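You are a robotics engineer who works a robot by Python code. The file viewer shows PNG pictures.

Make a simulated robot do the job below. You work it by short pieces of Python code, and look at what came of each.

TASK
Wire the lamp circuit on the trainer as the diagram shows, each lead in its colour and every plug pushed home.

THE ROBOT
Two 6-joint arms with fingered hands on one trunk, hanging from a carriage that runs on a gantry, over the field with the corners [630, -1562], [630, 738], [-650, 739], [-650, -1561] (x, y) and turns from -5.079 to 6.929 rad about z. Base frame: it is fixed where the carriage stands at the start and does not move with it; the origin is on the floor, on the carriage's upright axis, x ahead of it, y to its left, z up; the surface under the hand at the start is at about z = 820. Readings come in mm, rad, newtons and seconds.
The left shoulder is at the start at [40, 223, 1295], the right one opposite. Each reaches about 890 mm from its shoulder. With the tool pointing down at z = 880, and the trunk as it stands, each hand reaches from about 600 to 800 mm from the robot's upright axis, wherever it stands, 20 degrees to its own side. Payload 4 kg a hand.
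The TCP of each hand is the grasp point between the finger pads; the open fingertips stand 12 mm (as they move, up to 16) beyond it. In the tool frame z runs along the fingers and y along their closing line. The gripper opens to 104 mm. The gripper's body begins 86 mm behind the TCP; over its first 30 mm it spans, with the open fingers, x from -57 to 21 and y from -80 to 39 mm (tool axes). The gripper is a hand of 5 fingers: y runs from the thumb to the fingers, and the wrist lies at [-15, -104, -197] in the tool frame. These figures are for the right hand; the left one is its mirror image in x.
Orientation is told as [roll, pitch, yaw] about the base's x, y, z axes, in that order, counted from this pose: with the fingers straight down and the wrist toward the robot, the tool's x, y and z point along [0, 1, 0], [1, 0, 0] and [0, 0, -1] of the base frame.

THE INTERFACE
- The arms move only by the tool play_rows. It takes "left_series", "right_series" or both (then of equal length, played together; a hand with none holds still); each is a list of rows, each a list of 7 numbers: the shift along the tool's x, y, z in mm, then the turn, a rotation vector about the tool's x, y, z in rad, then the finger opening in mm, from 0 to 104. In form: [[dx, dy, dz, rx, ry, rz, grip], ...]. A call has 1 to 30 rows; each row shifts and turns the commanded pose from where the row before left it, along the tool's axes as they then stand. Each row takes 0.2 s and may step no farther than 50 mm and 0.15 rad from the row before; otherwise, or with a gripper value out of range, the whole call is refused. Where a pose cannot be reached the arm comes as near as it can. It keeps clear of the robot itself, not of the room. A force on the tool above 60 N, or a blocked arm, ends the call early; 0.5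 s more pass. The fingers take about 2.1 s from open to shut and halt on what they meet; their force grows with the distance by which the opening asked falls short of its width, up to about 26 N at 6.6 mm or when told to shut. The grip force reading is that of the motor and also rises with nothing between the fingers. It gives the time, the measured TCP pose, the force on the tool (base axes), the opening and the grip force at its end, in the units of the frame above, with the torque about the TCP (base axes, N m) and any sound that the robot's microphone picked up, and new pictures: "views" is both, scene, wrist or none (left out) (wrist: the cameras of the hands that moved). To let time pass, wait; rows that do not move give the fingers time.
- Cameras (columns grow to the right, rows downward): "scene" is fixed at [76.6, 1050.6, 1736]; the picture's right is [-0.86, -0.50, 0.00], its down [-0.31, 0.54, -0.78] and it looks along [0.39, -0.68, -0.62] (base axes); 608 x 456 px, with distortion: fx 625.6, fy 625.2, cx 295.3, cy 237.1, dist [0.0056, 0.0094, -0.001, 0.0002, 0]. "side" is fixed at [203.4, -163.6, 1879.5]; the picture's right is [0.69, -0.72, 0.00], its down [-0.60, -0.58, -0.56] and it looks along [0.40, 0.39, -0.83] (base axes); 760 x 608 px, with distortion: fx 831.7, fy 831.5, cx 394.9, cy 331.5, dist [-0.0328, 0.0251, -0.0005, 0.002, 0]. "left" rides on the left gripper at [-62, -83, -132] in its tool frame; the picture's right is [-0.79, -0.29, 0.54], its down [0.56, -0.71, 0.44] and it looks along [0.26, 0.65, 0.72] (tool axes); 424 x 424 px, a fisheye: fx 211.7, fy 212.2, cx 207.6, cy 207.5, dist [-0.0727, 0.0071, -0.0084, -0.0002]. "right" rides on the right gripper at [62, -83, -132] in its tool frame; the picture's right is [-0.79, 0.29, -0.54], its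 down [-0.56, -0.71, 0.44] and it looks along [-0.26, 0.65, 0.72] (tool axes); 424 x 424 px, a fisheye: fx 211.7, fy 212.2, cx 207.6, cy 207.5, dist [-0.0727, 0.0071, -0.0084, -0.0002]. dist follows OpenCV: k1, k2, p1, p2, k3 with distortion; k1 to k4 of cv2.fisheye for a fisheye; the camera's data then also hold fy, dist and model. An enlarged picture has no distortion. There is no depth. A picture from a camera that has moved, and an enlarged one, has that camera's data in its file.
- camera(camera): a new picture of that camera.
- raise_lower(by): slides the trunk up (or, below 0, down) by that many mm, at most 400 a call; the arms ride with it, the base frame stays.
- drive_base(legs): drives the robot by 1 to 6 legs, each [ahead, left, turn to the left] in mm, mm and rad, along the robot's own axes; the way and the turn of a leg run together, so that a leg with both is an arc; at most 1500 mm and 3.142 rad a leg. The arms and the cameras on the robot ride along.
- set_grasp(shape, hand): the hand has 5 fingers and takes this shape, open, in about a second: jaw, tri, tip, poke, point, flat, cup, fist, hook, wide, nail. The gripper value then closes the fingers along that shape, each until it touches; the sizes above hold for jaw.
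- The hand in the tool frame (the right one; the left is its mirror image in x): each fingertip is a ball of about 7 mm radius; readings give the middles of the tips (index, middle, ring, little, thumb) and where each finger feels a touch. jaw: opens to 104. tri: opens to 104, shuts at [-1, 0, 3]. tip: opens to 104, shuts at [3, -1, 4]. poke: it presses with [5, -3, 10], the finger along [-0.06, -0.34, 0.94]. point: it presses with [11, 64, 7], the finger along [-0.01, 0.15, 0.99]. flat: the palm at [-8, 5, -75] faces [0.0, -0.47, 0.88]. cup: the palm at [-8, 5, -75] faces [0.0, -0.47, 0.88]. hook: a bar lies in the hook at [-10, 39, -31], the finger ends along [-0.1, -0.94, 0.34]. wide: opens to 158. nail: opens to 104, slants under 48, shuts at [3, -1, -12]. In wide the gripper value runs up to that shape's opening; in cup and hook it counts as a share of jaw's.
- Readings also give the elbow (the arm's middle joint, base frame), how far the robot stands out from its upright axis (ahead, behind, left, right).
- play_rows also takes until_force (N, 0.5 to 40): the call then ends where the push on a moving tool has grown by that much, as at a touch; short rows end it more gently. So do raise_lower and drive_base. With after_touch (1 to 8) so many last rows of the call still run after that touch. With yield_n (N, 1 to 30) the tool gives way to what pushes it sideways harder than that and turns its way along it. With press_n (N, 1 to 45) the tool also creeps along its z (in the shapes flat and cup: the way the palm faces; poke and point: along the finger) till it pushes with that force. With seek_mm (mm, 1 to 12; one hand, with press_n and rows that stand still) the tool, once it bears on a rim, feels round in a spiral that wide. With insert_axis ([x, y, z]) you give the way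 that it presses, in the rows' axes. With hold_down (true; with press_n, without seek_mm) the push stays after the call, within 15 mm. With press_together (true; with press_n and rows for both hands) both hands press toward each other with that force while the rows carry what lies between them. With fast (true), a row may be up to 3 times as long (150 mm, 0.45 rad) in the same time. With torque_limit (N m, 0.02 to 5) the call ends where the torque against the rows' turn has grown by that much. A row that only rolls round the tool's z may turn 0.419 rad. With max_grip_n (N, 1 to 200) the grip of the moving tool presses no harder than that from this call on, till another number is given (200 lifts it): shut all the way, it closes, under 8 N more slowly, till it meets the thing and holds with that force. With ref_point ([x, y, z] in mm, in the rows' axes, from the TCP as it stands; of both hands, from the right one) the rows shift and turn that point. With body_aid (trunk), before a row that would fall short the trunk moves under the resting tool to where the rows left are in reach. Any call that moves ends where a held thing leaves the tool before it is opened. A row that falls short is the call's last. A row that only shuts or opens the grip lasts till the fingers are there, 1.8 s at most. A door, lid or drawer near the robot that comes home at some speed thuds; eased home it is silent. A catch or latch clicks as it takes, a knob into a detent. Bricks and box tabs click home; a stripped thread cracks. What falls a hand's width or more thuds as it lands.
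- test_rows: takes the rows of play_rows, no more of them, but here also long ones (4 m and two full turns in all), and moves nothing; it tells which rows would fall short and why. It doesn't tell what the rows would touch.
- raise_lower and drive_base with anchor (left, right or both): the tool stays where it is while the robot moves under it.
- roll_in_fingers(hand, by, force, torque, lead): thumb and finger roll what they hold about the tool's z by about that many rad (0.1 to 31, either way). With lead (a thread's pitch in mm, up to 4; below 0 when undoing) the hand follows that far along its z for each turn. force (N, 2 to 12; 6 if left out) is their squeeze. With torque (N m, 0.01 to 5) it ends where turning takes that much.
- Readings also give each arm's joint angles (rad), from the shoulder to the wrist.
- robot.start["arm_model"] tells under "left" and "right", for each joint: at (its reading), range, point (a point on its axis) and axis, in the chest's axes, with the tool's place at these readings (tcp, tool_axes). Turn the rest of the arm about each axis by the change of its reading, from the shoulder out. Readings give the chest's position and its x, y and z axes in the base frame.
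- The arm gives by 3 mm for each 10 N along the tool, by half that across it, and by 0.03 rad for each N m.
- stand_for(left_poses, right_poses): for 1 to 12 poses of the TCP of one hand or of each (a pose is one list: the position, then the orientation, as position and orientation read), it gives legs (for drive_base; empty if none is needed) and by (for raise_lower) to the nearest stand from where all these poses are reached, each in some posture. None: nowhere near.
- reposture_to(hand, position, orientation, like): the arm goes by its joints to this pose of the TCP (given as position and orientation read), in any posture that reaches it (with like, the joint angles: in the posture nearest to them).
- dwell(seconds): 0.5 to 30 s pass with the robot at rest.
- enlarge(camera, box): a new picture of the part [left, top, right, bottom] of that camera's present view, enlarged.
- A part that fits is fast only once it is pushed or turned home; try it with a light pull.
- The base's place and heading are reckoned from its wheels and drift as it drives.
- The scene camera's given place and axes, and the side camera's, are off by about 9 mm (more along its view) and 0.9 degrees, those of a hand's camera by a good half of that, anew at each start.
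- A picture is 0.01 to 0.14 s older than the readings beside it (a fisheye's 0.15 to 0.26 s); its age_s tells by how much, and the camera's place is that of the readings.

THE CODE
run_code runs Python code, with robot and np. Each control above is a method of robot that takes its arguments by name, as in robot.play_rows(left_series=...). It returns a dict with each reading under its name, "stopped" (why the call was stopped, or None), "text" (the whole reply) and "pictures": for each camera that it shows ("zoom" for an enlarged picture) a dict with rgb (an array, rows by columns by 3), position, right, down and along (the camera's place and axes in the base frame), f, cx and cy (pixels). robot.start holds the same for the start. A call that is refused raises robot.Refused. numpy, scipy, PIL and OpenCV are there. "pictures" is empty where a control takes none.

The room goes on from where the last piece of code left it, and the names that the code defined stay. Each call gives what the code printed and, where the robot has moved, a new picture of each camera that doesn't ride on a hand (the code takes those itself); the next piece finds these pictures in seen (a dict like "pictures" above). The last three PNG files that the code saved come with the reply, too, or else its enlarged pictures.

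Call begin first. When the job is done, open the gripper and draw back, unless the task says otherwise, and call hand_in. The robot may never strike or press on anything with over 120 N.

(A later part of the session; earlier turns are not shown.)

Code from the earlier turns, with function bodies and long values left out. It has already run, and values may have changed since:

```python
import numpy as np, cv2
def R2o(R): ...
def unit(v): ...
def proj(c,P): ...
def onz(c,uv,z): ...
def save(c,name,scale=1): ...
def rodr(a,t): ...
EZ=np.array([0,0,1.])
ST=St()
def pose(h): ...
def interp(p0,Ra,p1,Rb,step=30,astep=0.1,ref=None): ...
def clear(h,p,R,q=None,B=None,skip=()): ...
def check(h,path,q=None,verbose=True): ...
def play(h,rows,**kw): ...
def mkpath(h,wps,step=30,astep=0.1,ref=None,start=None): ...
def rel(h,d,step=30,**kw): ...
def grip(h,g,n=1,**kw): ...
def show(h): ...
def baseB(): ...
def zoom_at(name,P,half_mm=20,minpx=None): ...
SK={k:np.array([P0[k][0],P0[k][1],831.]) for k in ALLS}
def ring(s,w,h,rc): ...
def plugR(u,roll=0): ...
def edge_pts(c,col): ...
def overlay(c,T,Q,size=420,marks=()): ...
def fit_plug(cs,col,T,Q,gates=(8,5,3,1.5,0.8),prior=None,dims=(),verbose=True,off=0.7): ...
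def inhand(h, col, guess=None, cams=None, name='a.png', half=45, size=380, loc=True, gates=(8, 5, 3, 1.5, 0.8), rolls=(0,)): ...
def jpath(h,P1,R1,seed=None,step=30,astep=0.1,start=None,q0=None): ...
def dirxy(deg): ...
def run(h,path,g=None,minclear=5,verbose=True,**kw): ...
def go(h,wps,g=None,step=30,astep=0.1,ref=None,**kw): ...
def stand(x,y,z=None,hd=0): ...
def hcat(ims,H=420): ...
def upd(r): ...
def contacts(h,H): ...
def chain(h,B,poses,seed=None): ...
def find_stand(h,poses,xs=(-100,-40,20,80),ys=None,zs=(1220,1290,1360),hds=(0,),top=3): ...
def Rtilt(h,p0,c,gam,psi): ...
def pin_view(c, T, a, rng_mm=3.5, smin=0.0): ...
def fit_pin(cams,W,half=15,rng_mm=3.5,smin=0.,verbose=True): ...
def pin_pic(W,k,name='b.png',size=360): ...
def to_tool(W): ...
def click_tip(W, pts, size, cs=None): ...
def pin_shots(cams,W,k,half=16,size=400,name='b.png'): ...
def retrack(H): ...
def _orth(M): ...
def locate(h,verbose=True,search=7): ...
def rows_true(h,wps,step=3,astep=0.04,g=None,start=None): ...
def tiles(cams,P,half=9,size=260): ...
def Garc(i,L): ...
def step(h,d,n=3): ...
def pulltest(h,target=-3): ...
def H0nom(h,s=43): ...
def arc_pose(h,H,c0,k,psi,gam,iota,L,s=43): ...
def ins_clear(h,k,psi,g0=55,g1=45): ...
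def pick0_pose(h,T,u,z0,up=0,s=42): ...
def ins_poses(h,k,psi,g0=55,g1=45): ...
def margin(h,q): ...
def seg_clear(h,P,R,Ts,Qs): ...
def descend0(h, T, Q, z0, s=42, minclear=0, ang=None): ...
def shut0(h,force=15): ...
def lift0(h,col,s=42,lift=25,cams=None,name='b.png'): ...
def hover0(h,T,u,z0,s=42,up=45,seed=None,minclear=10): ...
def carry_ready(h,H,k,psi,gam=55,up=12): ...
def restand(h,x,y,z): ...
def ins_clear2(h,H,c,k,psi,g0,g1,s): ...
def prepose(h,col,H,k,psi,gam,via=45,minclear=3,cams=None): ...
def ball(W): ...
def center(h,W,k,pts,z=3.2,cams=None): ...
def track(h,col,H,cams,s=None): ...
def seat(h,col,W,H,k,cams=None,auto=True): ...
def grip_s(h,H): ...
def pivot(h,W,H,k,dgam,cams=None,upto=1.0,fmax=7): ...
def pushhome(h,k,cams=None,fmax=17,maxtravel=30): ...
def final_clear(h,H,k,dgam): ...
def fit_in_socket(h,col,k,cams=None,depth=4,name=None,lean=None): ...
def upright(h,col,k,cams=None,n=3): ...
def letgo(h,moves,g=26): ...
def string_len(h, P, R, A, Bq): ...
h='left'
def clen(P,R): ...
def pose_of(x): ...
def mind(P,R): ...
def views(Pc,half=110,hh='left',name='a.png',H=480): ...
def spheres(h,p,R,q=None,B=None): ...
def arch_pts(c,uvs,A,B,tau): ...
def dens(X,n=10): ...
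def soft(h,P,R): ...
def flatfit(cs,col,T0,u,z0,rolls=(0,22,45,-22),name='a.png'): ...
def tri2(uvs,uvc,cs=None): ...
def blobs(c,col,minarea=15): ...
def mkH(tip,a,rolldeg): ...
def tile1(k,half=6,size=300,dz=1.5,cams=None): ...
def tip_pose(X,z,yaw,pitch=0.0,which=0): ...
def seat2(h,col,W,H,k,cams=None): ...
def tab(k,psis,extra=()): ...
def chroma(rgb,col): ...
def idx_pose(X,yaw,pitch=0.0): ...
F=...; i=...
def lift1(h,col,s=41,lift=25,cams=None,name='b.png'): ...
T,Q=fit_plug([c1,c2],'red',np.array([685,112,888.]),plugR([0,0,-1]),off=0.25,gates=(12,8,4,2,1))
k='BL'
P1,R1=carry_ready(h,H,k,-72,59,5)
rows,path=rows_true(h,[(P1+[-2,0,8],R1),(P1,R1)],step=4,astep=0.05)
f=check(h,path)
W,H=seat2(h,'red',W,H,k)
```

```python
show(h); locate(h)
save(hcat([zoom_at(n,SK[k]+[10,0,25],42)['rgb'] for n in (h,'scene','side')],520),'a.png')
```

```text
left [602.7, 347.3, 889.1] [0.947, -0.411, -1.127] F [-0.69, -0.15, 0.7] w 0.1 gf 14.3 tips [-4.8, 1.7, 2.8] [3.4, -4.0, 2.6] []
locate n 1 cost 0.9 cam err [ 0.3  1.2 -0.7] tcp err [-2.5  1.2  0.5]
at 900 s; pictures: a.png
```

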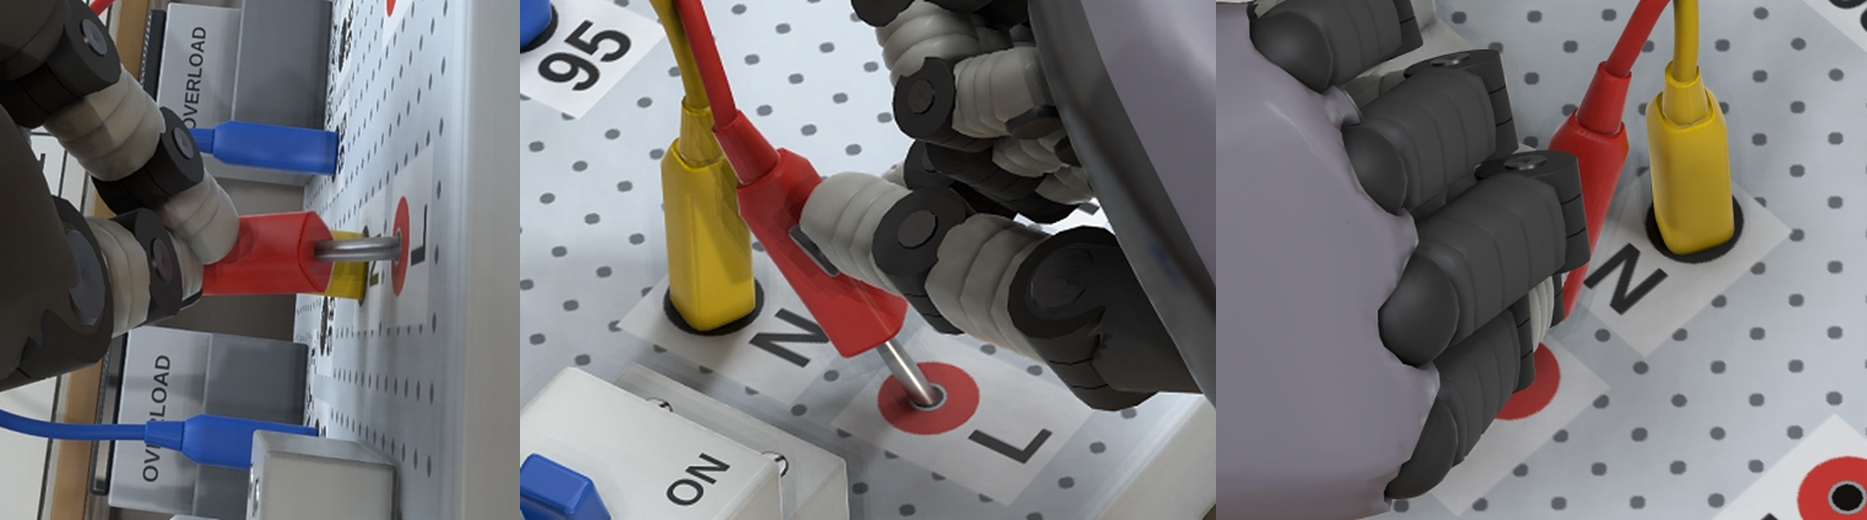

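```python
ST.allow_loss=True; grip(h,26,2); ST.allow_loss=False; locate(h)
cs=[zoom_at(n,SK[k]+[16,0,24],40) for n in (h,'scene','side')]
res=[]
for ro in (0,22,45,-22):
    a=unit([-0.56,-0.05,-0.82]); Q0=plugR(a,np.radians(ro))
    def pr(T,Q):
        a=Q[:,0]; X=T+a*(849-T[2])/a[2]; return np.r_[(X-SK[k])[:2]*2,(T[2]-847.3)*1]
    T,Q=fit_plug(cs,'red',SK[k]+[0,0,-1]+2*a,Q0,gates=(5,3,1.5,0.8),prior=pr,off=0.4,verbose=False); res.append((fit_plug.score,T,Q))
    print(ro,round(fit_plug.score),np.round(T,1),np.round(Q[:,0],3),np.round(Q[:,1],2))
_,T,Q=max(res,key=lambda r:r[0]); save(np.hstack([overlay(c,T,Q,480) for c in cs]),'a.png'); contacts(h,to_tool((T,Q))) if False else None
Hc=to_tool((T,Q)); print(np.round(Hc[0],1),np.round(Hc[1],2)); Wc=(T,Q)
```

```text
locate n 1 cost 0.8 cam err [ 0.3  1.1 -0.6] tcp err [-2.4  1.   0.5]
0 25 [593.2 346.6 847. ] [-0.325 -0.312 -0.893] [ 0.33 -0.92  0.2 ]
22 26 [593.3 346.5 846.9] [-0.297 -0.341 -0.892] [-0.12 -0.91  0.39]
45 30 [593.3 346.5 847. ] [-0.318 -0.333 -0.888] [-0.58 -0.67  0.46]
-22 27 [593.2 346.5 846.9] [-0.333 -0.32  -0.887] [ 0.69 -0.73  0.  ]
[-35.5 -18.1  16.5] [[-0.96 -0.25  0.08]
 [-0.2   0.52 -0.83]
 [ 0.17 -0.82 -0.55]]
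at 902 s; pictures: scene, side, a.png
```

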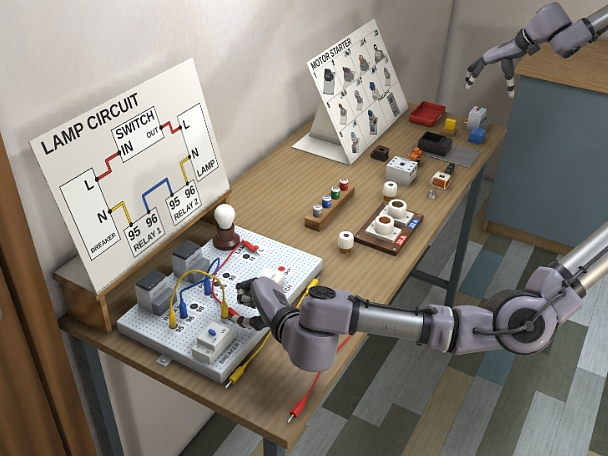

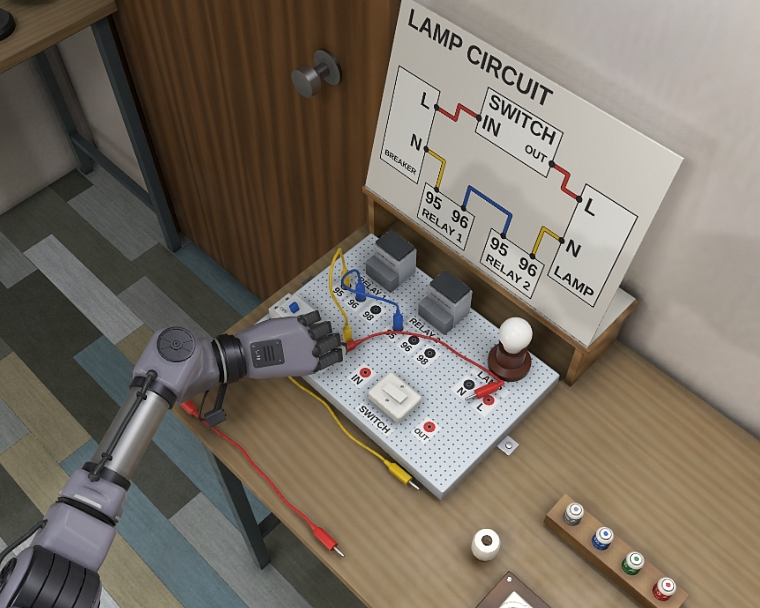

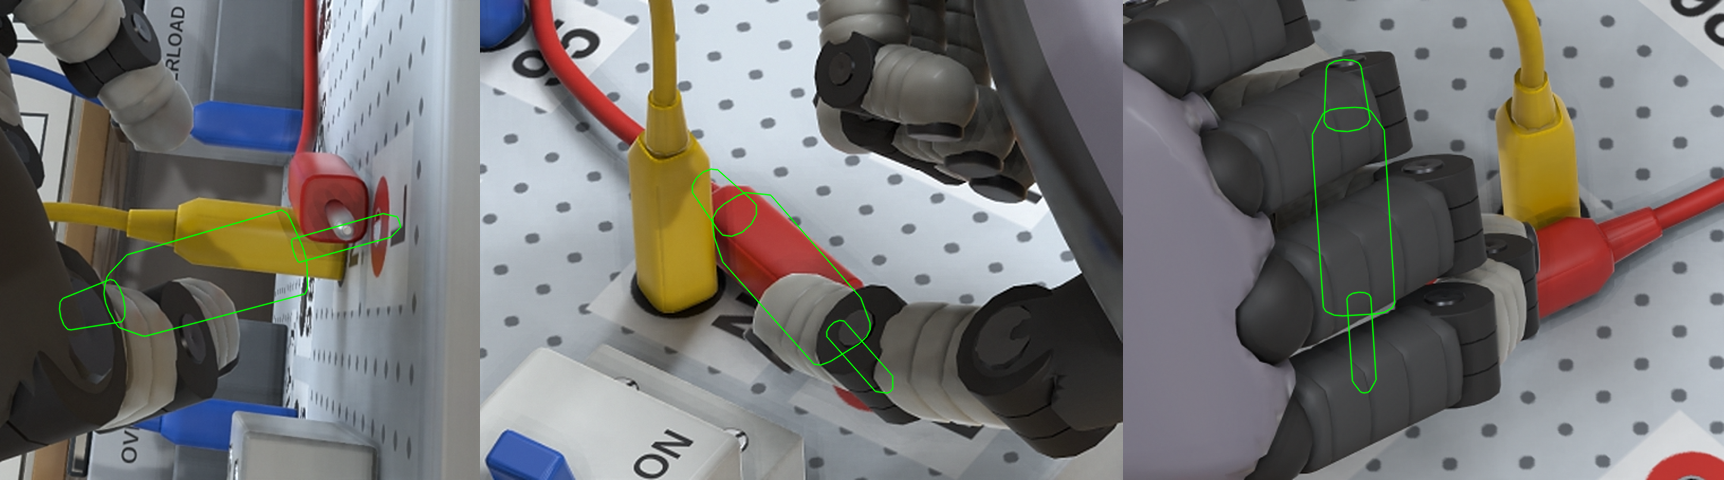

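```python
P,R=pose(h)
go(h,[(P+[-25,0,18],R),(P+[-70,20,70],R)],step=10,until_force=4); upd(robot.dwell(seconds=0.5))
ca=zoom_at('side',np.array([665,245,860.]),130); save(ca,'a.png'); cb=zoom_at('scene',np.array([665,245,860.]),130); save(cb,'b.png')
```

```text
check: fails 0 margin 0.62 jump 0.05 clear (17.0, 'breakerb', 'h7') q [ 0.18  1.12  1.36  2.24 -0.66 -2.04]
at 907 s; pictures: scene, side, a.png, b.png
```

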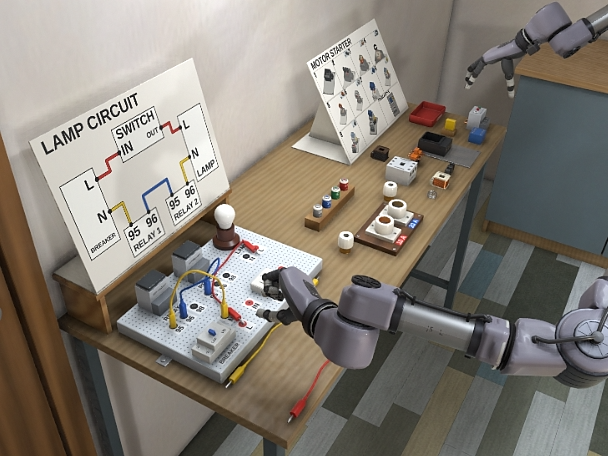

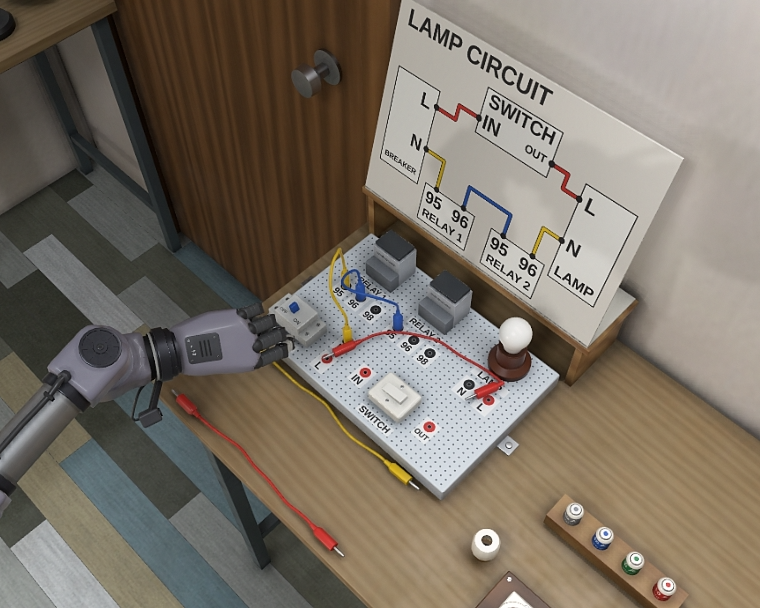

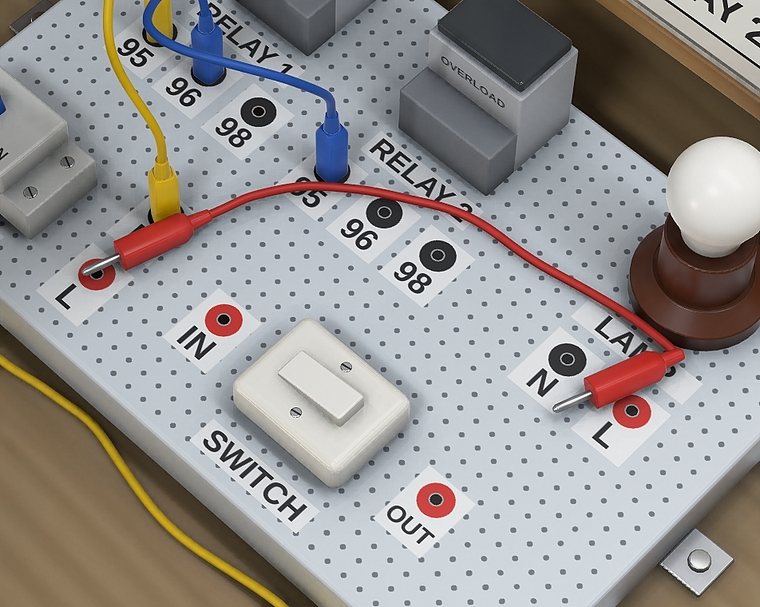

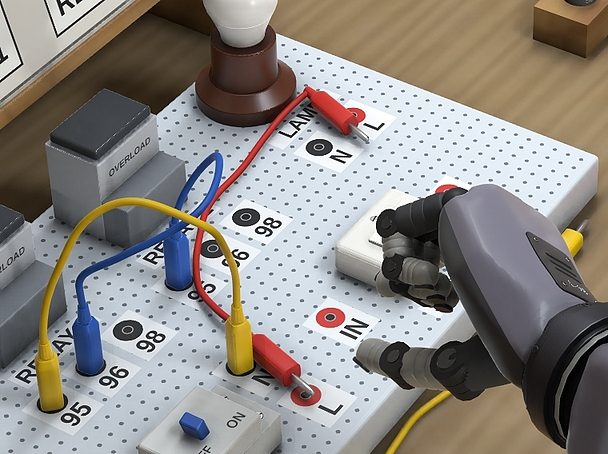

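```python
cs=[zoom_at(n,np.array([615,338,856.]),45) for n in ('side','scene')]
T0=onz(ca,(82,273),856); Tb=onz(ca,(212,214),856); print(T0,Tb)
Tr,Qr=flatfit(cs,'red',T0,unit(T0-Tb),850,name='a.png'); u=unit(Qr[:,0]*[1,1,0])
for s in (26,30,34):
    P,R=pick0_pose(h,Tr,u,850,0,s); print(s,np.round(P),np.round(R2o(R),2),clear(h,P,R)[:4],soft(h,P,R))
P,R=pick0_pose(h,Tr,u,850,0,30)
ps=[(P,R),(P+[0,0,60],R)]+ins_poses(h,'BL',-85,58,45)[1:]
r2=find_stand(h,ps,xs=(-120,-60,0,60,120),ys=[-200,-140,-80,-20,40,100],zs=(1200,1260,1320,1380,1440)); print(np.round(r2[2],2))
```

```text
[587.708 349.382 856.   ] [648.372 330.501 856.   ]
flat tip [588.1 349.4 855.6] dir 163.1 pitch -0.4 roll -11 scores [163, 164, 160, 203]
26 [616. 340. 863.] [ 0.01 -0.01 -1.58] [(-8.2, 'plugBN', 'h17'), (3.0, 'board', 'h0'), (8.7, 'breakerb', 'h8'), (16.7, 'breaker', 'h10')] (-13.5, 'y2', 'h27')
30 [619. 339. 863.] [ 0.01 -0.01 -1.58] [(-7.2, 'plugBN', 'h14'), (3.0, 'board', 'h0'), (9.8, 'breakerb', 'h8'), (17.7, 'breaker', 'h10')] (-17.0, 'y2', 'h27')
34 [623. 338. 863.] [ 0.01 -0.01 -1.58] [(-6.1, 'plugBN', 'h14'), (3.0, 'board', 'h0'), (10.9, 'breakerb', 'h8'), (17.3, 'plugR2_95', 'h21')] (-20.4, 'y2', 'h27')
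now -1.00 [(0.29, (120, 40, 0, 1440)), (0.29, (120, 100, 0, 1440)), (0.23, (60, 40, 0, 1380))]
[[ 0.5   0.25  0.95  0.87 -1.57 -1.76]
 [ 0.43  0.28  1.24  0.92 -1.71 -1.59]
 [-0.12  0.47  1.43  2.03 -0.66 -2.69]
 [-0.17  0.45  1.57  1.61 -0.66 -2.16]]
at 907 s; pictures: a.png
```

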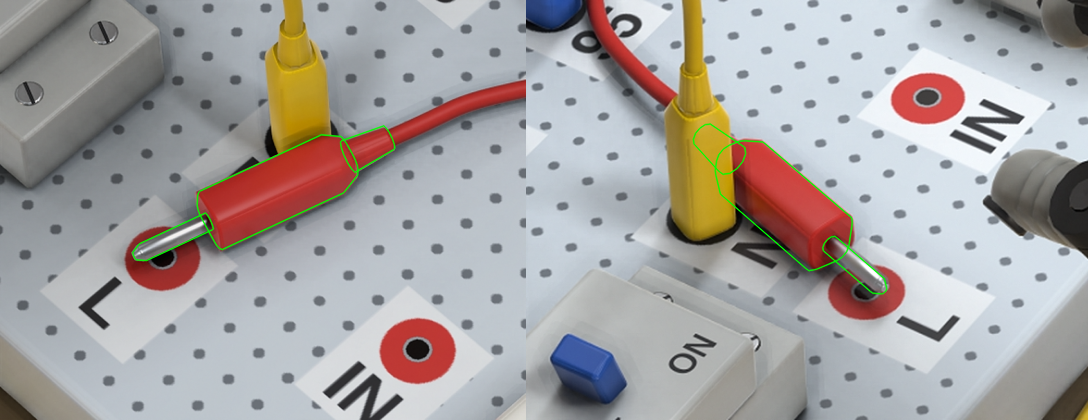

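```python
Hn=H0nom(h)
def slant_pose(G,psi,gam):
    R=Rtilt(h,Hn[1][:,0],Hn[1][:,1],gam,psi); return np.array(G,float)-R@np.array([-2.2,-1.0,3.0]),R
G0=Tr-25*Qr[:,0]; G0[2]=859.0; G1=np.array([597,286,861.])
wpa=[slant_pose(G0+[-18,5,30],-101,38),slant_pose(G0+[-6,2,14],-101,38),slant_pose(G0,-101,38)]
wpb=[slant_pose(G0+[-3,-14,1.5],-92,38),slant_pose(G1,-48,38)]
path=jpath(h,*wpa[0]); path+=mkpath(h,wpa[1:],6,start=path[-1]); check(h,path)
for P,R in wpa: print(np.round(P),clear(h,P,R)[:3],soft(h,P,R))
ST.grip[h]=12
for P,R in wpb: print(np.round(P),clear(h,P,R)[:3],soft(h,P,R))
check(h,mkpath(h,wpb,6,start=path[-1]),q=check(h,path,verbose=False)[4]); ST.grip[h]=26
```

```text
Traceback (most recent call last):
  File "code168", line 7, in <module>
    path=jpath(h,*wpa[0]); path+=mkpath(h,wpa[1:],6,start=path[-1]); check(h,path)
AssertionError: no ik
at 907 s; pictures: none, as the robot has not moved
```

```python
for P,R in wpa: print(np.round(P),clear(h,P,R)[:3],soft(h,P,R))
ST.grip[h]=12
for P,R in wpb: print(np.round(P),clear(h,P,R)[:3],soft(h,P,R))
ST.grip[h]=26
P,R=pick0_pose(h,G1[:2]+25*dirxy(-138)[:2],dirxy(-138),850,0,41); print(np.round(P),clear(h,P,R)[:3],soft(h,P,R))
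ps=[wpa[0],wpa[2],wpb[1],(P,R),(P+[0,0,60],R)]+ins_poses(h,'BL',-72,56,45)[1:]
r2=find_stand(h,ps,xs=(-60,-20,20,60),ys=[-200,-150,-100,-50,0],zs=(1220,1270,1320,1370)); print(np.round(r2[2],2))
```

```text
[594. 347. 893.] [(16.2, 'breaker', 'h8'), (16.4, 'breakerb', 'h8'), (27.4, 'plugBN', 'h7')] (23.6, 'y2', 'h20')
[606. 344. 877.] [(4.4, 'breakerb', 'h8'), (6.3, 'breaker', 'h10'), (13.0, 'board', 'h7')] (11.2, 'y2', 'h20')
[612. 342. 863.] [(-2.7, 'breakerb', 'h9'), (-1.0, 'board', 'h7'), (2.3, 'breaker', 'h10')] (5.9, 'y2', 'h21')
[609. 328. 864.] [(1.8, 'board', 'h7'), (13.0, 'plugBN', 'h7'), (14.9, 'breakerb', 'h10')] (9.7, 'y2', 'h20')
[597. 286. 865.] [(-2.1, 'switch', 'h1'), (2.3, 'board', 'h7'), (32.3, 'table', 'h7')] (54.0, 'y2', 'h21')
[612. 298. 863.] [(-4.5, 'plugBN', 'h20'), (3.0, 'board', 'h0'), (9.1, 'switch', 'h2')] (1.1, 'y2', 'h20')
now -1.00 [(0.42, (-20, -100, 0, 1220)), (0.33, (20, -50, 0, 1220)), (0.33, (60, -200, 0, 1220))]
[[ 0.6   0.72  1.14  1.63 -1.42 -1.93]
 [ 0.69  0.64  0.95  1.55 -1.43 -2.05]
 [ 0.21  0.31  1.76  0.31 -0.86 -0.71]
 [ 0.64  0.42  1.31  0.75 -1.43 -0.62]
 [ 0.71  0.44  1.39  0.76 -1.56 -0.54]
 [ 0.18  0.73  1.6   1.43 -0.57 -1.66]
 [ 0.17  0.74  1.66  1.29 -0.71 -1.38]]
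at 907 s; pictures: none, as the robot has not moved
```

```python
grip(h,6,2); stand(-20,-100,1222)
G0=Tr-27*Qr[:,0]; G0[2]=870.0; G1=np.array([594,283,867.])
wpa=[slant_pose(G0+[-18,3,30],-104,32),slant_pose(G0+[-4,1,10],-104,32),slant_pose(G0,-104,32)]
wpb=[slant_pose(G0+[-4,-16,-3],-94,32),slant_pose(G1,-50,32)]
for P,R in wpa+wpb: print(np.round(P),clear(h,P,R)[:3],soft(h,P,R))
path=jpath(h,*wpa[0]); run(h,path,minclear=8); upd(robot.dwell(seconds=0.5)); locate(h)
rows,path=rows_true(h,wpa[1:],step=5,astep=0.05); f=check(h,path); assert f[0]==0 and f[3][0]>3
play(h,rows)
for i in range(8):
    F=step(h,[0,0,-1.0],2)
    if F[2]>1.5: break
print(i,F,ST.r['left_touch']); locate(h)
save(hcat([zoom_at(n,G0,42)['rgb'] for n in (h,'scene')],480),'a.png')
```

```text
stand [ -20.1   -100.9      0.001 1221.   ]
[596. 344. 904.] [(23.8, 'plugBN', 'h7'), (29.4, 'breaker', 'h8'), (32.0, 'breakerb', 'h8')] (14.9, 'y2', 'h20')
[610. 342. 884.] [(9.8, 'plugBN', 'h7'), (15.6, 'breaker', 'h10'), (16.1, 'breakerb', 'h8')] (-0.7, 'y2', 'h20')
[614. 341. 874.] [(5.8, 'plugBN', 'h7'), (9.1, 'breaker', 'h10'), (11.1, 'breakerb', 'h8')] (-4.0, 'y2', 'h20')
[610. 325. 871.] [(8.9, 'board', 'h7'), (12.2, 'plugBN', 'h7'), (21.9, 'breakerb', 'h10')] (2.8, 'y2', 'h20')
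[594. 283. 871.] [(-1.1, 'switch', 'h1'), (8.9, 'board', 'h7'), (38.9, 'table', 'h7')] (52.0, 'y2', 'h21')
check: fails 0 margin 0.43 jump 0.15 clear (4.8, 'lever', 'h7') q [ 0.73  0.67  1.04  1.51 -1.57 -1.89]
Traceback (most recent call last):
  File "code170", line 6, in <module>
    path=jpath(h,*wpa[0]); run(h,path,minclear=8); upd(robot.dwell(seconds=0.5)); locate(h)
                           ~~~^^^^^^^^^^^^^^^^^^^
RuntimeError: path refused by own check 0 0.15095157917192525 (4.8, 'lever', 'h7')
at 911 s; pictures: scene, side
```

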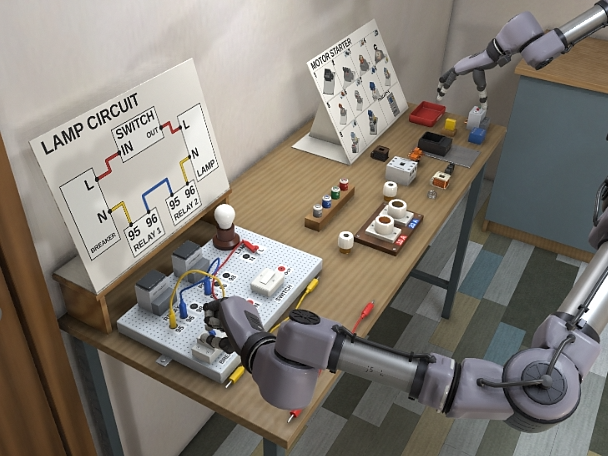

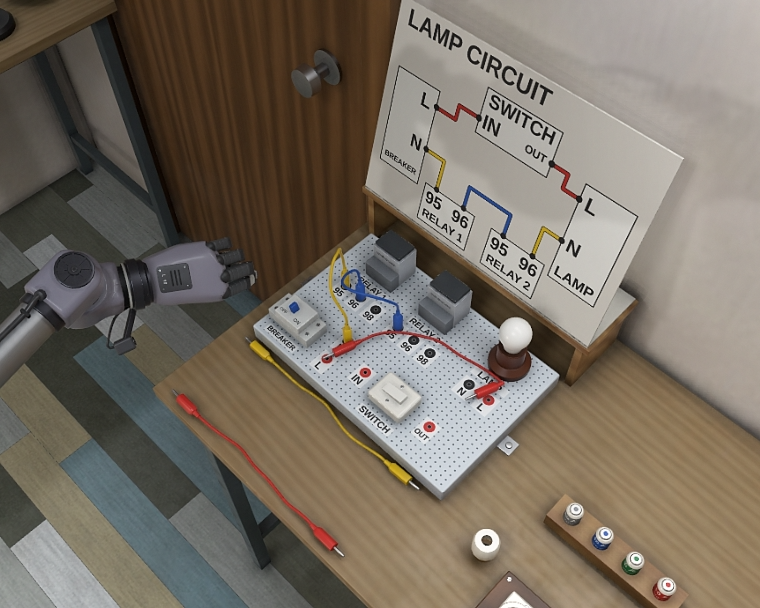

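```python
G0=Tr-25*Qr[:,0]; G0[2]=870.0
wpa=[slant_pose(G0+[-18,0,30],-104,34),slant_pose(G0+[-4,1,10],-104,34),slant_pose(G0,-104,34)]
path=jpath(h,wpa[0][0]+[-25,0,45],wpa[0][1]); path+=interp(*path[-1],*wpa[0],12); run(h,path,minclear=8); upd(robot.dwell(seconds=0.5)); locate(h)
rows,path=rows_true(h,wpa[1:],step=5,astep=0.05); f=check(h,path); assert f[0]==0 and f[3][0]>3
play(h,rows)
for i in range(8):
    F=step(h,[0,0,-1.0],2)
    if F[2]>1.5: break
print(i,F,ST.r['left_touch']); locate(h)
save(hcat([zoom_at(n,G0,42)['rgb'] for n in (h,'scene')],480),'a.png')
```

```text
check: fails 0 margin 0.47 jump 0.12 clear (25.7, 'plugBN', 'h7') q [ 0.69  0.69  1.08  1.56 -1.54 -1.9 ]
locate n 2 cost 0.2 cam err [ 0.2 -0.3  0.4] tcp err [-1.2 -0.2  1.1]
check: fails 0 margin 0.46 jump 0.04 clear (7.7, 'breaker', 'h10') q [ 0.79  0.62  0.85  1.46 -1.55 -2.05]
6 [-0.22 -0.14  1.6 ] [[-6.5, 5.9, 6.9], None, None, None, [-3.6, -5.4, 6.0]]
locate n 1 cost 1.2 cam err [-1.  -0.3 -1.2] tcp err [-1.3  0.2  0.3]
at 921 s; pictures: scene, side, a.png
```

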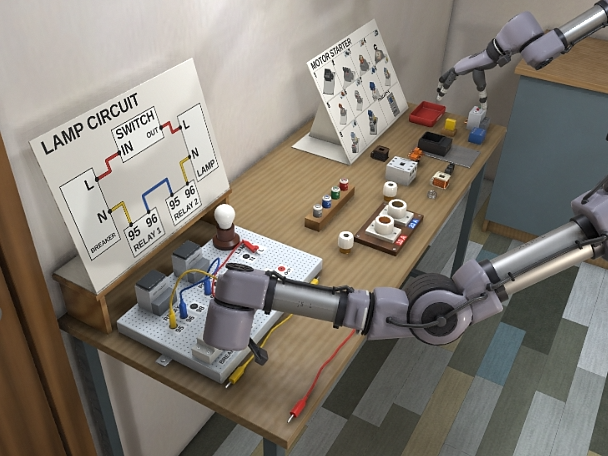

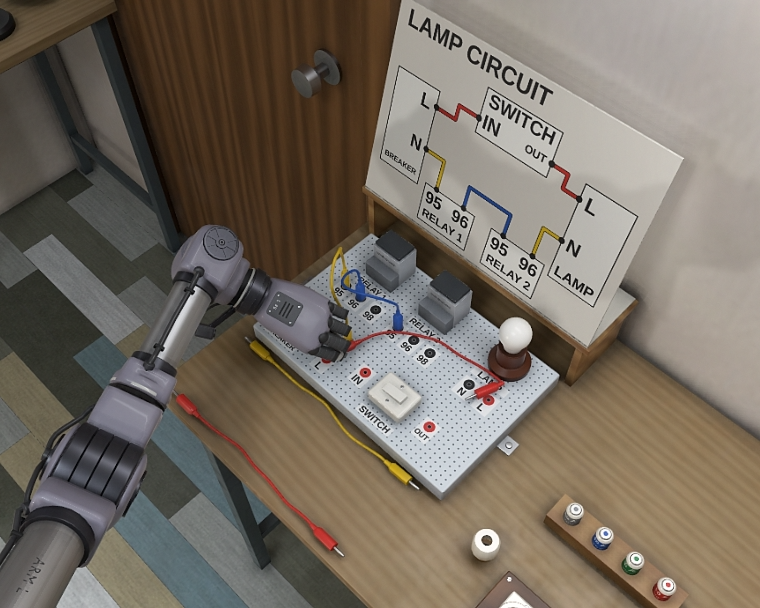

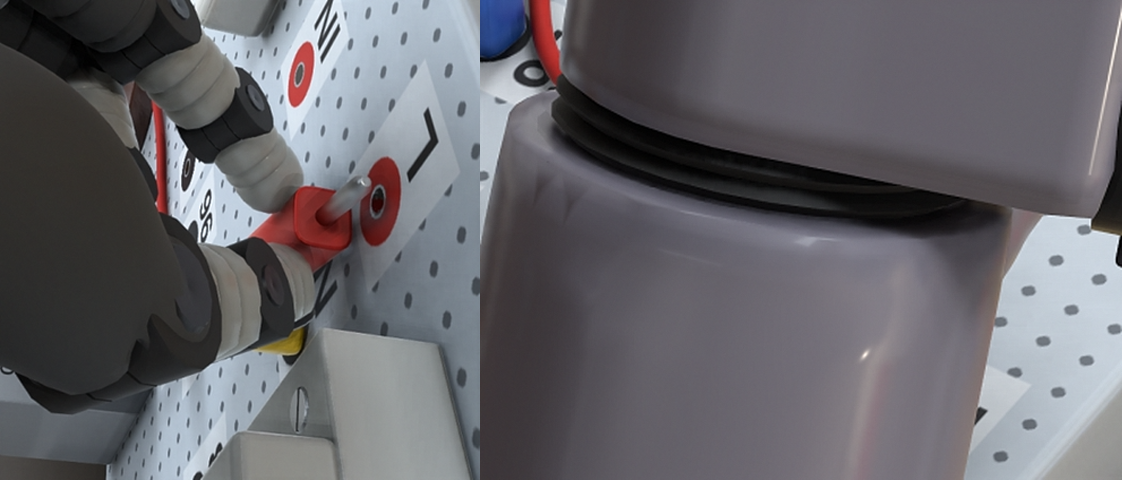

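```python
pt,Rt=ST.true; Gc=pt+Rt@np.array([-2.2,-1.0,3.0]); print(Gc); zc=Gc[2]-0.7
wpb=[slant_pose([Gc[0],Gc[1],zc],-104,34),slant_pose([Gc[0]-6,Gc[1]-18,zc],-94,34),slant_pose([590,293,zc],-55,30)]
rows,path=rows_true(h,wpb,step=3,astep=0.04); f=check(h,path); assert f[0]==0 and f[3][0]>2
play(h,rows,until_force=5); upd(robot.dwell(seconds=0.5)); show(h)
rel(h,[0,0,12],step=4); rel(h,[-10,5,35],step=12); upd(robot.dwell(seconds=0.5)); locate(h)
views([620,290,870],90)
```

```text
[612.806 342.293 864.552]
check: fails 0 margin 0.46 jump 0.08 clear (4.8, 'breaker', 'h10') q [ 0.24  0.45  1.76  0.62 -0.99 -0.77]
STOPPED: stopped in row 26 (left hand): the force on the tool changed by as much as was asked; the commanded pose now lies on the row's line, as far along as the tool got
left [592.0, 294.0, 870.6] [0.533, -0.232, -0.738] F [0.75, 0.88, 4.68] w 6.6 gf 4.8 tips [-6.4, 5.0, 0.9] [1.7, -3.2, 1.0] [('left_touch', [[-4.8, 2.6, 5.8], None, None, None, [-2.2, -4.3, 6.1]])]
STOPPED: stopped in row 3 (left hand): the held thing left the tool; the commanded pose is now the measured one
Traceback (most recent call last):
  File "code172", line 5, in <module>
    rel(h,[0,0,12],step=4); rel(h,[-10,5,35],step=12); upd(robot.dwell(seconds=0.5)); locate(h)
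    ~~~^^^^^^^^^^^^^^^^^^^
  File "code50", line 9, in upd
    if 'left the tool' in r['stopped'] and not getattr(ST,'allow_loss',False): raise Lost()
                                                                               ^^^^^^^^^^^^
Lost
at 929 s; pictures: scene, side
```

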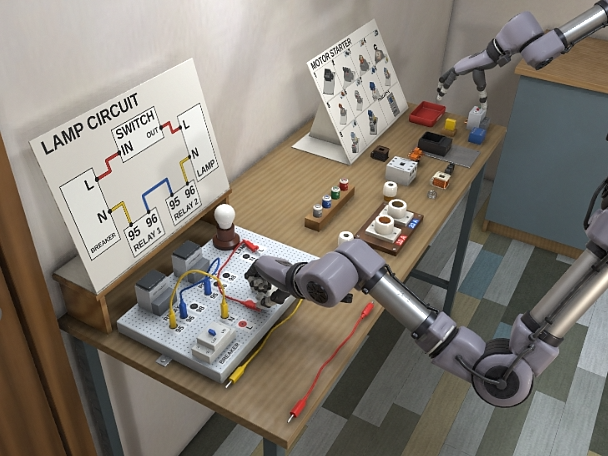

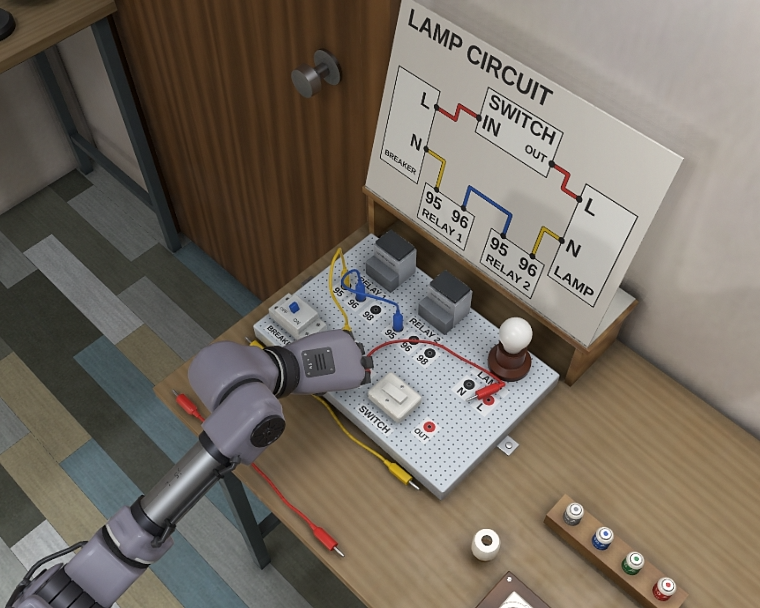

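```python
ST.allow_loss=True; rel(h,[-10,5,40],step=12); grip(h,26,2); ST.allow_loss=False; upd(robot.dwell(seconds=0.5)); locate(h)
cs=[zoom_at(n,np.array([598,298,856.]),48) for n in ('left','scene')]
Tr,Qr=flatfit(cs,'red',[570,283],dirxy(-152),850,name='a.png'); u=unit(Qr[:,0]*[1,1,0])
for da in (0,8):
    P,R=pick0_pose(h,Tr,rodr(EZ,np.radians(da))@u,850,0,41); print(np.round(P),np.round(R2o(R),2),clear(h,P,R)[:4],soft(h,P,R), chain(h,baseB(),[(P,R),(P+[0,0,60],R)])[0])
```

```text
locate n 4 cost 0.6 cam err [ 0.2 -1.  -0.2] tcp err [-0.9  0.4  1. ]
flat tip [567.2 295.3 856.7] dir -174.0 pitch 2.2 roll 25 scores [108, 118, 122, 111]
[611. 299. 863.] [ 0.01 -0.01 -1.18] [(3.0, 'board', 'h0'), (3.4, 'switch', 'h2'), (14.5, 'plugBN', 'h20'), (25.7, 'plugR2_95', 'h21')] (9.9, 'y2', 'h27') 0.22321615137691309
[610. 305. 863.] [ 0.01 -0.01 -1.04] [(2.5, 'plugBN', 'h20'), (3.0, 'board', 'h0'), (8.9, 'switch', 'h2'), (26.9, 'plugR2_95', 'h21')] (6.1, 'y2', 'h25') 0.27788138352450664
at 932 s; pictures: scene, side, a.png
```

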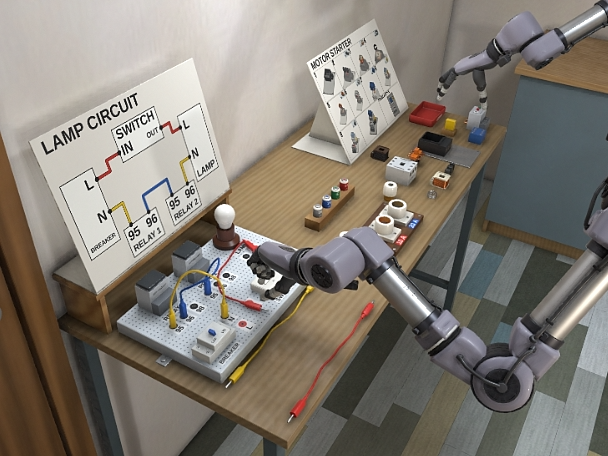

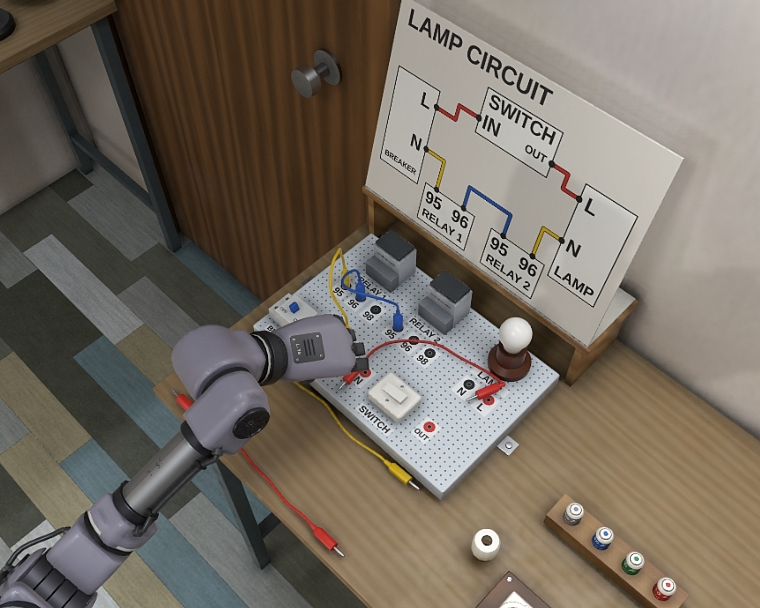

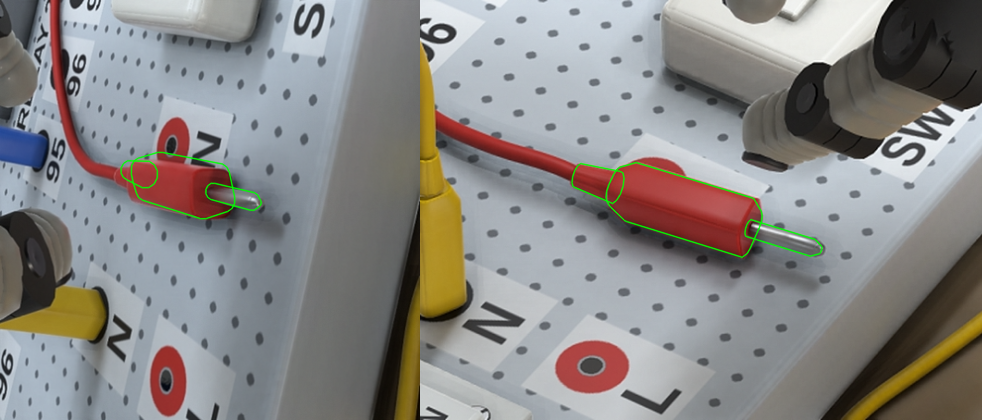

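```python
_edge0=edge_pts
def edge_pts(c,col):
    p=_edge0(c,col)
    if col!='red' or not len(p): return p
    X=np.array([onz(c,uv,850.2) for uv in p]); keep=np.ones(len(p),bool)
    for k_ in ('BL','IN','OUT','LL'):
        d=np.linalg.norm((X-SK[k_])[:,:2],axis=1); keep&=~((np.abs(d-8.3)<1.3)|(d<4.2))
    return p[keep]
Tr,Qr=flatfit(cs,'red',[568,294],dirxy(-168),850,name='b.png'); u=unit(Qr[:,0]*[1,1,0])
hover0(h,Tr,u,850,41,up=45)
cs=[zoom_at(n,Tr-33*u,48) for n in ('left','side')]
Tr,Qr=flatfit(cs,'red',Tr,u,850,name='a.png'); u=unit(Qr[:,0]*[1,1,0])
P,R=pick0_pose(h,Tr,u,850,0,41); print(np.round(P),np.round(R2o(R),2),clear(h,P,R)[:4],soft(h,P,R))
```

```text
flat tip [567.2 295.3 856.7] dir -174.0 pitch 2.1 roll 24 scores [99, 109, 101, 101]
check: fails 0 margin 0.21 jump 0.14 clear (15.3, 'plugBN', 'h7') q [ 0.97  0.42  0.9   0.91 -1.76 -1.28]
locate n 2 cost 0.9 cam err [-0.5  0.5  0.7] tcp err [-1.7 -1.   0.7]
flat tip [566.1 294.5 858.6] dir -171.9 pitch 0.7 roll -3 scores [119, 118, 115, 139]
[610. 300. 863.] [ 0.01 -0.01 -1.14] [(3.0, 'board', 'h0'), (4.0, 'switch', 'h2'), (11.7, 'plugBN', 'h20'), (26.7, 'plugR2_95', 'h21')] (12.4, 'y2', 'h27')
at 935 s; pictures: scene, side, b.png, a.png
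```

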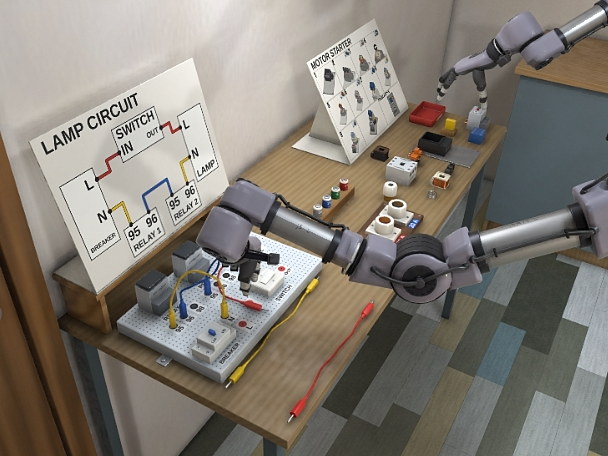

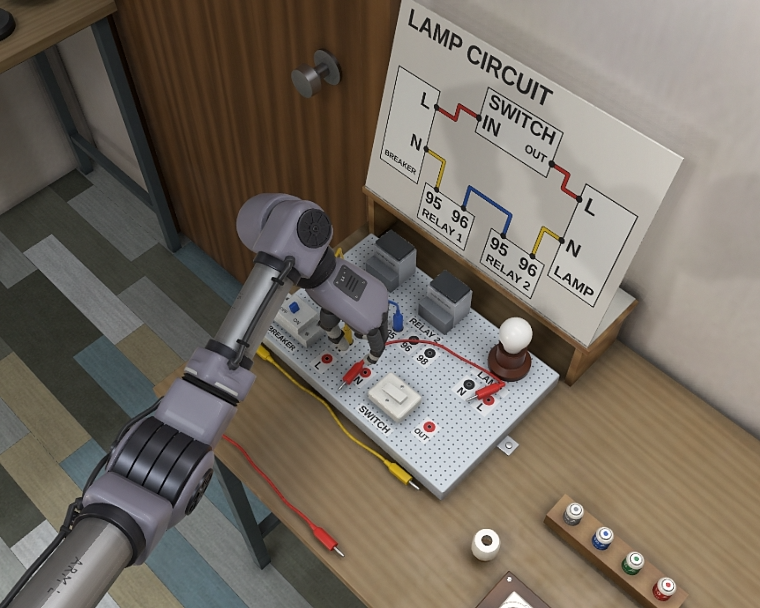

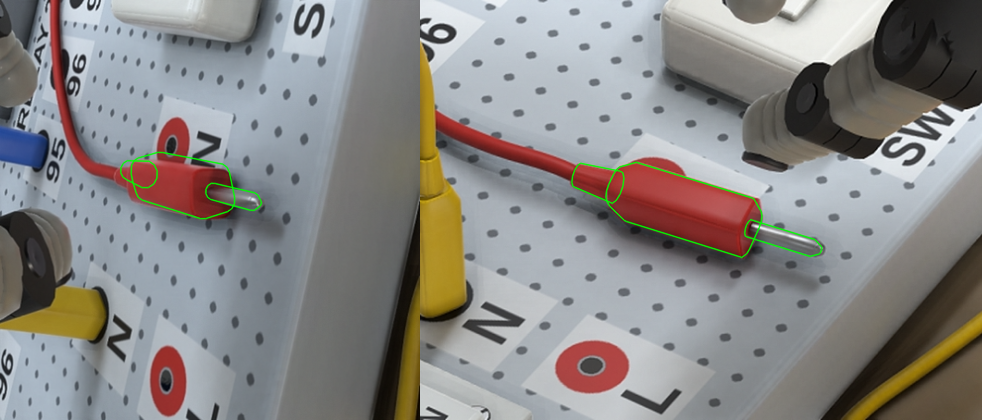

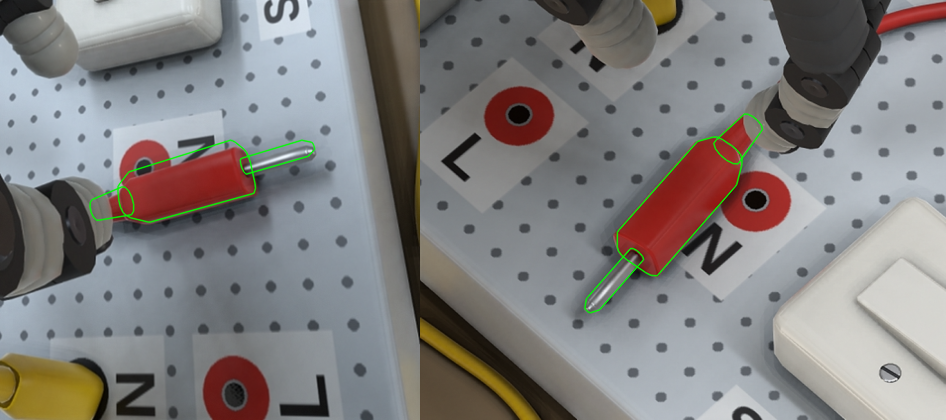

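```python
def flatfit(cs,col,T0,u,z0,rolls=(0,15,30,45,-30,-15),name='a.png'):
    res=[]
    def pr(T,Q):
        ro=np.arctan2(Q[2,1],Q[2,2]); hz=2.5+3.5*(abs(np.cos(ro))+abs(np.sin(ro))); return [Q[2,0]*15,(T[2]-35*Q[2,0]-z0-hz)*1.5]
    T1,Q1=fit_plug(cs,col,np.array([T0[0],T0[1],z0+6.3]),plugR([u[0],u[1],0]),prior=pr,off=[0.4]+[0.25]*(len(cs)-1),verbose=False)
    for ro in rolls:
        T,Q=fit_plug(cs,col,np.array([T1[0],T1[1],z0+6.5]),plugR([Q1[0,0],Q1[1,0],0],np.radians(ro)),prior=pr,gates=(2.5,1.5,0.8),off=[0.4]+[0.25]*(len(cs)-1),verbose=False); res.append((fit_plug.score,T,Q))
    rl=lambda Q:(np.degrees(np.arctan2(Q[2,1],Q[2,2]))+45)%90-45
    s,T,Q=max(res,key=lambda r:r[0]); ST.roll=rl(Q)
    print('flat tip',np.round(T,1),'dir %.1f'%np.degrees(np.arctan2(Q[1,0],Q[0,0])),'pitch %.1f roll %.0f'%(np.degrees(Q[2,0]),ST.roll),'scores',[(round(rl(r[2])),round(r[0])) for r in res])
    if name: save(np.hstack([overlay(c,T,Q,420) for c in cs]),name)
    return T,Q
Tr,Qr=flatfit(cs,'red',Tr,u,850,name='b.png'); u=unit(Qr[:,0]*[1,1,0]); roll0=ST.roll
def flatten(h,T,u,z0,roll,s=34,F0=2.0):
    grip(h,4,2); side=np.cross(EZ,u); sg=np.sign(roll); R=ST.true[1]; f=np.array(ST.r[h+'_fingertips'][0])
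    X=np.array([T[0],T[1],z0+24.])-s*u+side*sg*0.5; P=X-R@f
    rows,path=rows_true(h,[(P+[0,0,10],R),(P,R)],step=6); c=check(h,path); assert c[0]==0 and c[3][0]>3; play(h,rows)
    for i in range(9):
        F=step(h,[0,0,-0.9],2)
        if F[2]>F0: break
    print(i,F,ST.r[h+'_touch']); d=abs(np.radians(roll))*13+1.0
    for j in range(3): print(step(h,side*sg*d/3+[0,0,-0.3*abs(roll)/25],2))
    ST.allow_loss=True; rel(h,[0,0,6],step=3); rel(h,[0,0,30],step=10); ST.allow_loss=False
if abs(roll0)>12:
    flatten(h,Tr,u,850,roll0)
    hover0(h,Tr,u,850,41,up=45)
    cs=[zoom_at(n,Tr-33*u,48) for n in ('left','side')]
    Tr,Qr=flatfit(cs,'red',Tr,u,850,name='a.png'); u=unit(Qr[:,0]*[1,1,0])
P,R=pick0_pose(h,Tr,u,850,0,41); print(np.round(P),np.round(R2o(R),2),clear(h,P,R)[:4],soft(h,P,R))
```

```text
flat tip [566.5 294.6 857.5] dir -171.6 pitch 1.1 roll -3 scores [(18, 116), (18, 116), (21, 113), (21, 113), (-40, 130), (-3, 132)]
[610. 300. 863.] [ 0.01 -0.01 -1.14] [(3.0, 'board', 'h0'), (4.3, 'switch', 'h2'), (11.3, 'plugBN', 'h20'), (26.3, 'plugR2_95', 'h21')] (12.3, 'y2', 'h27')
at 935 s; pictures: b.png
```

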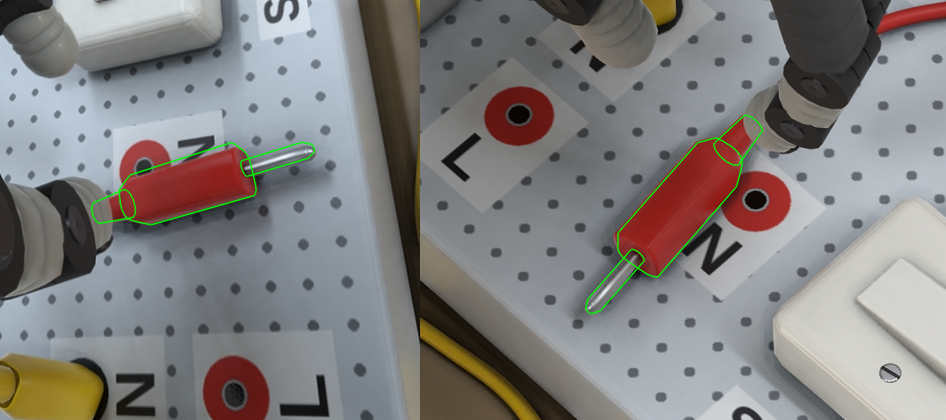

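```python
def roll_pic(T,Q,cams,rolls=(0,20),name='a.png',size=330):
    rows=[]
    for n in cams:
        c=zoom_at(n,T-22*Q[:,0],15); im0=cv2.resize(c['rgb'],(size,size*c['rgb'].shape[0]//c['rgb'].shape[1]),interpolation=cv2.INTER_CUBIC); kk=size/c['rgb'].shape[1]; ims=[im0]
        for ro in rolls:
            im=im0.copy(); Q2=plugR(Q[:,0],np.radians(ro)); X=T+np.array(ring(18.2,5.8,5.8,2.4))@Q2.T; uv=(proj(c,X)+.5)*kk-.5
            cv2.polylines(im,[np.round(uv*16).astype(np.int32)],True,(0,255,0),1,cv2.LINE_AA,4); ims.append(im)
        rows.append(np.hstack(ims))
    save(np.vstack(rows),name)
roll_pic(Tr,Qr,('left','side'),rolls=(0,12,25))
```

```text
at 935 s; pictures: a.png
```

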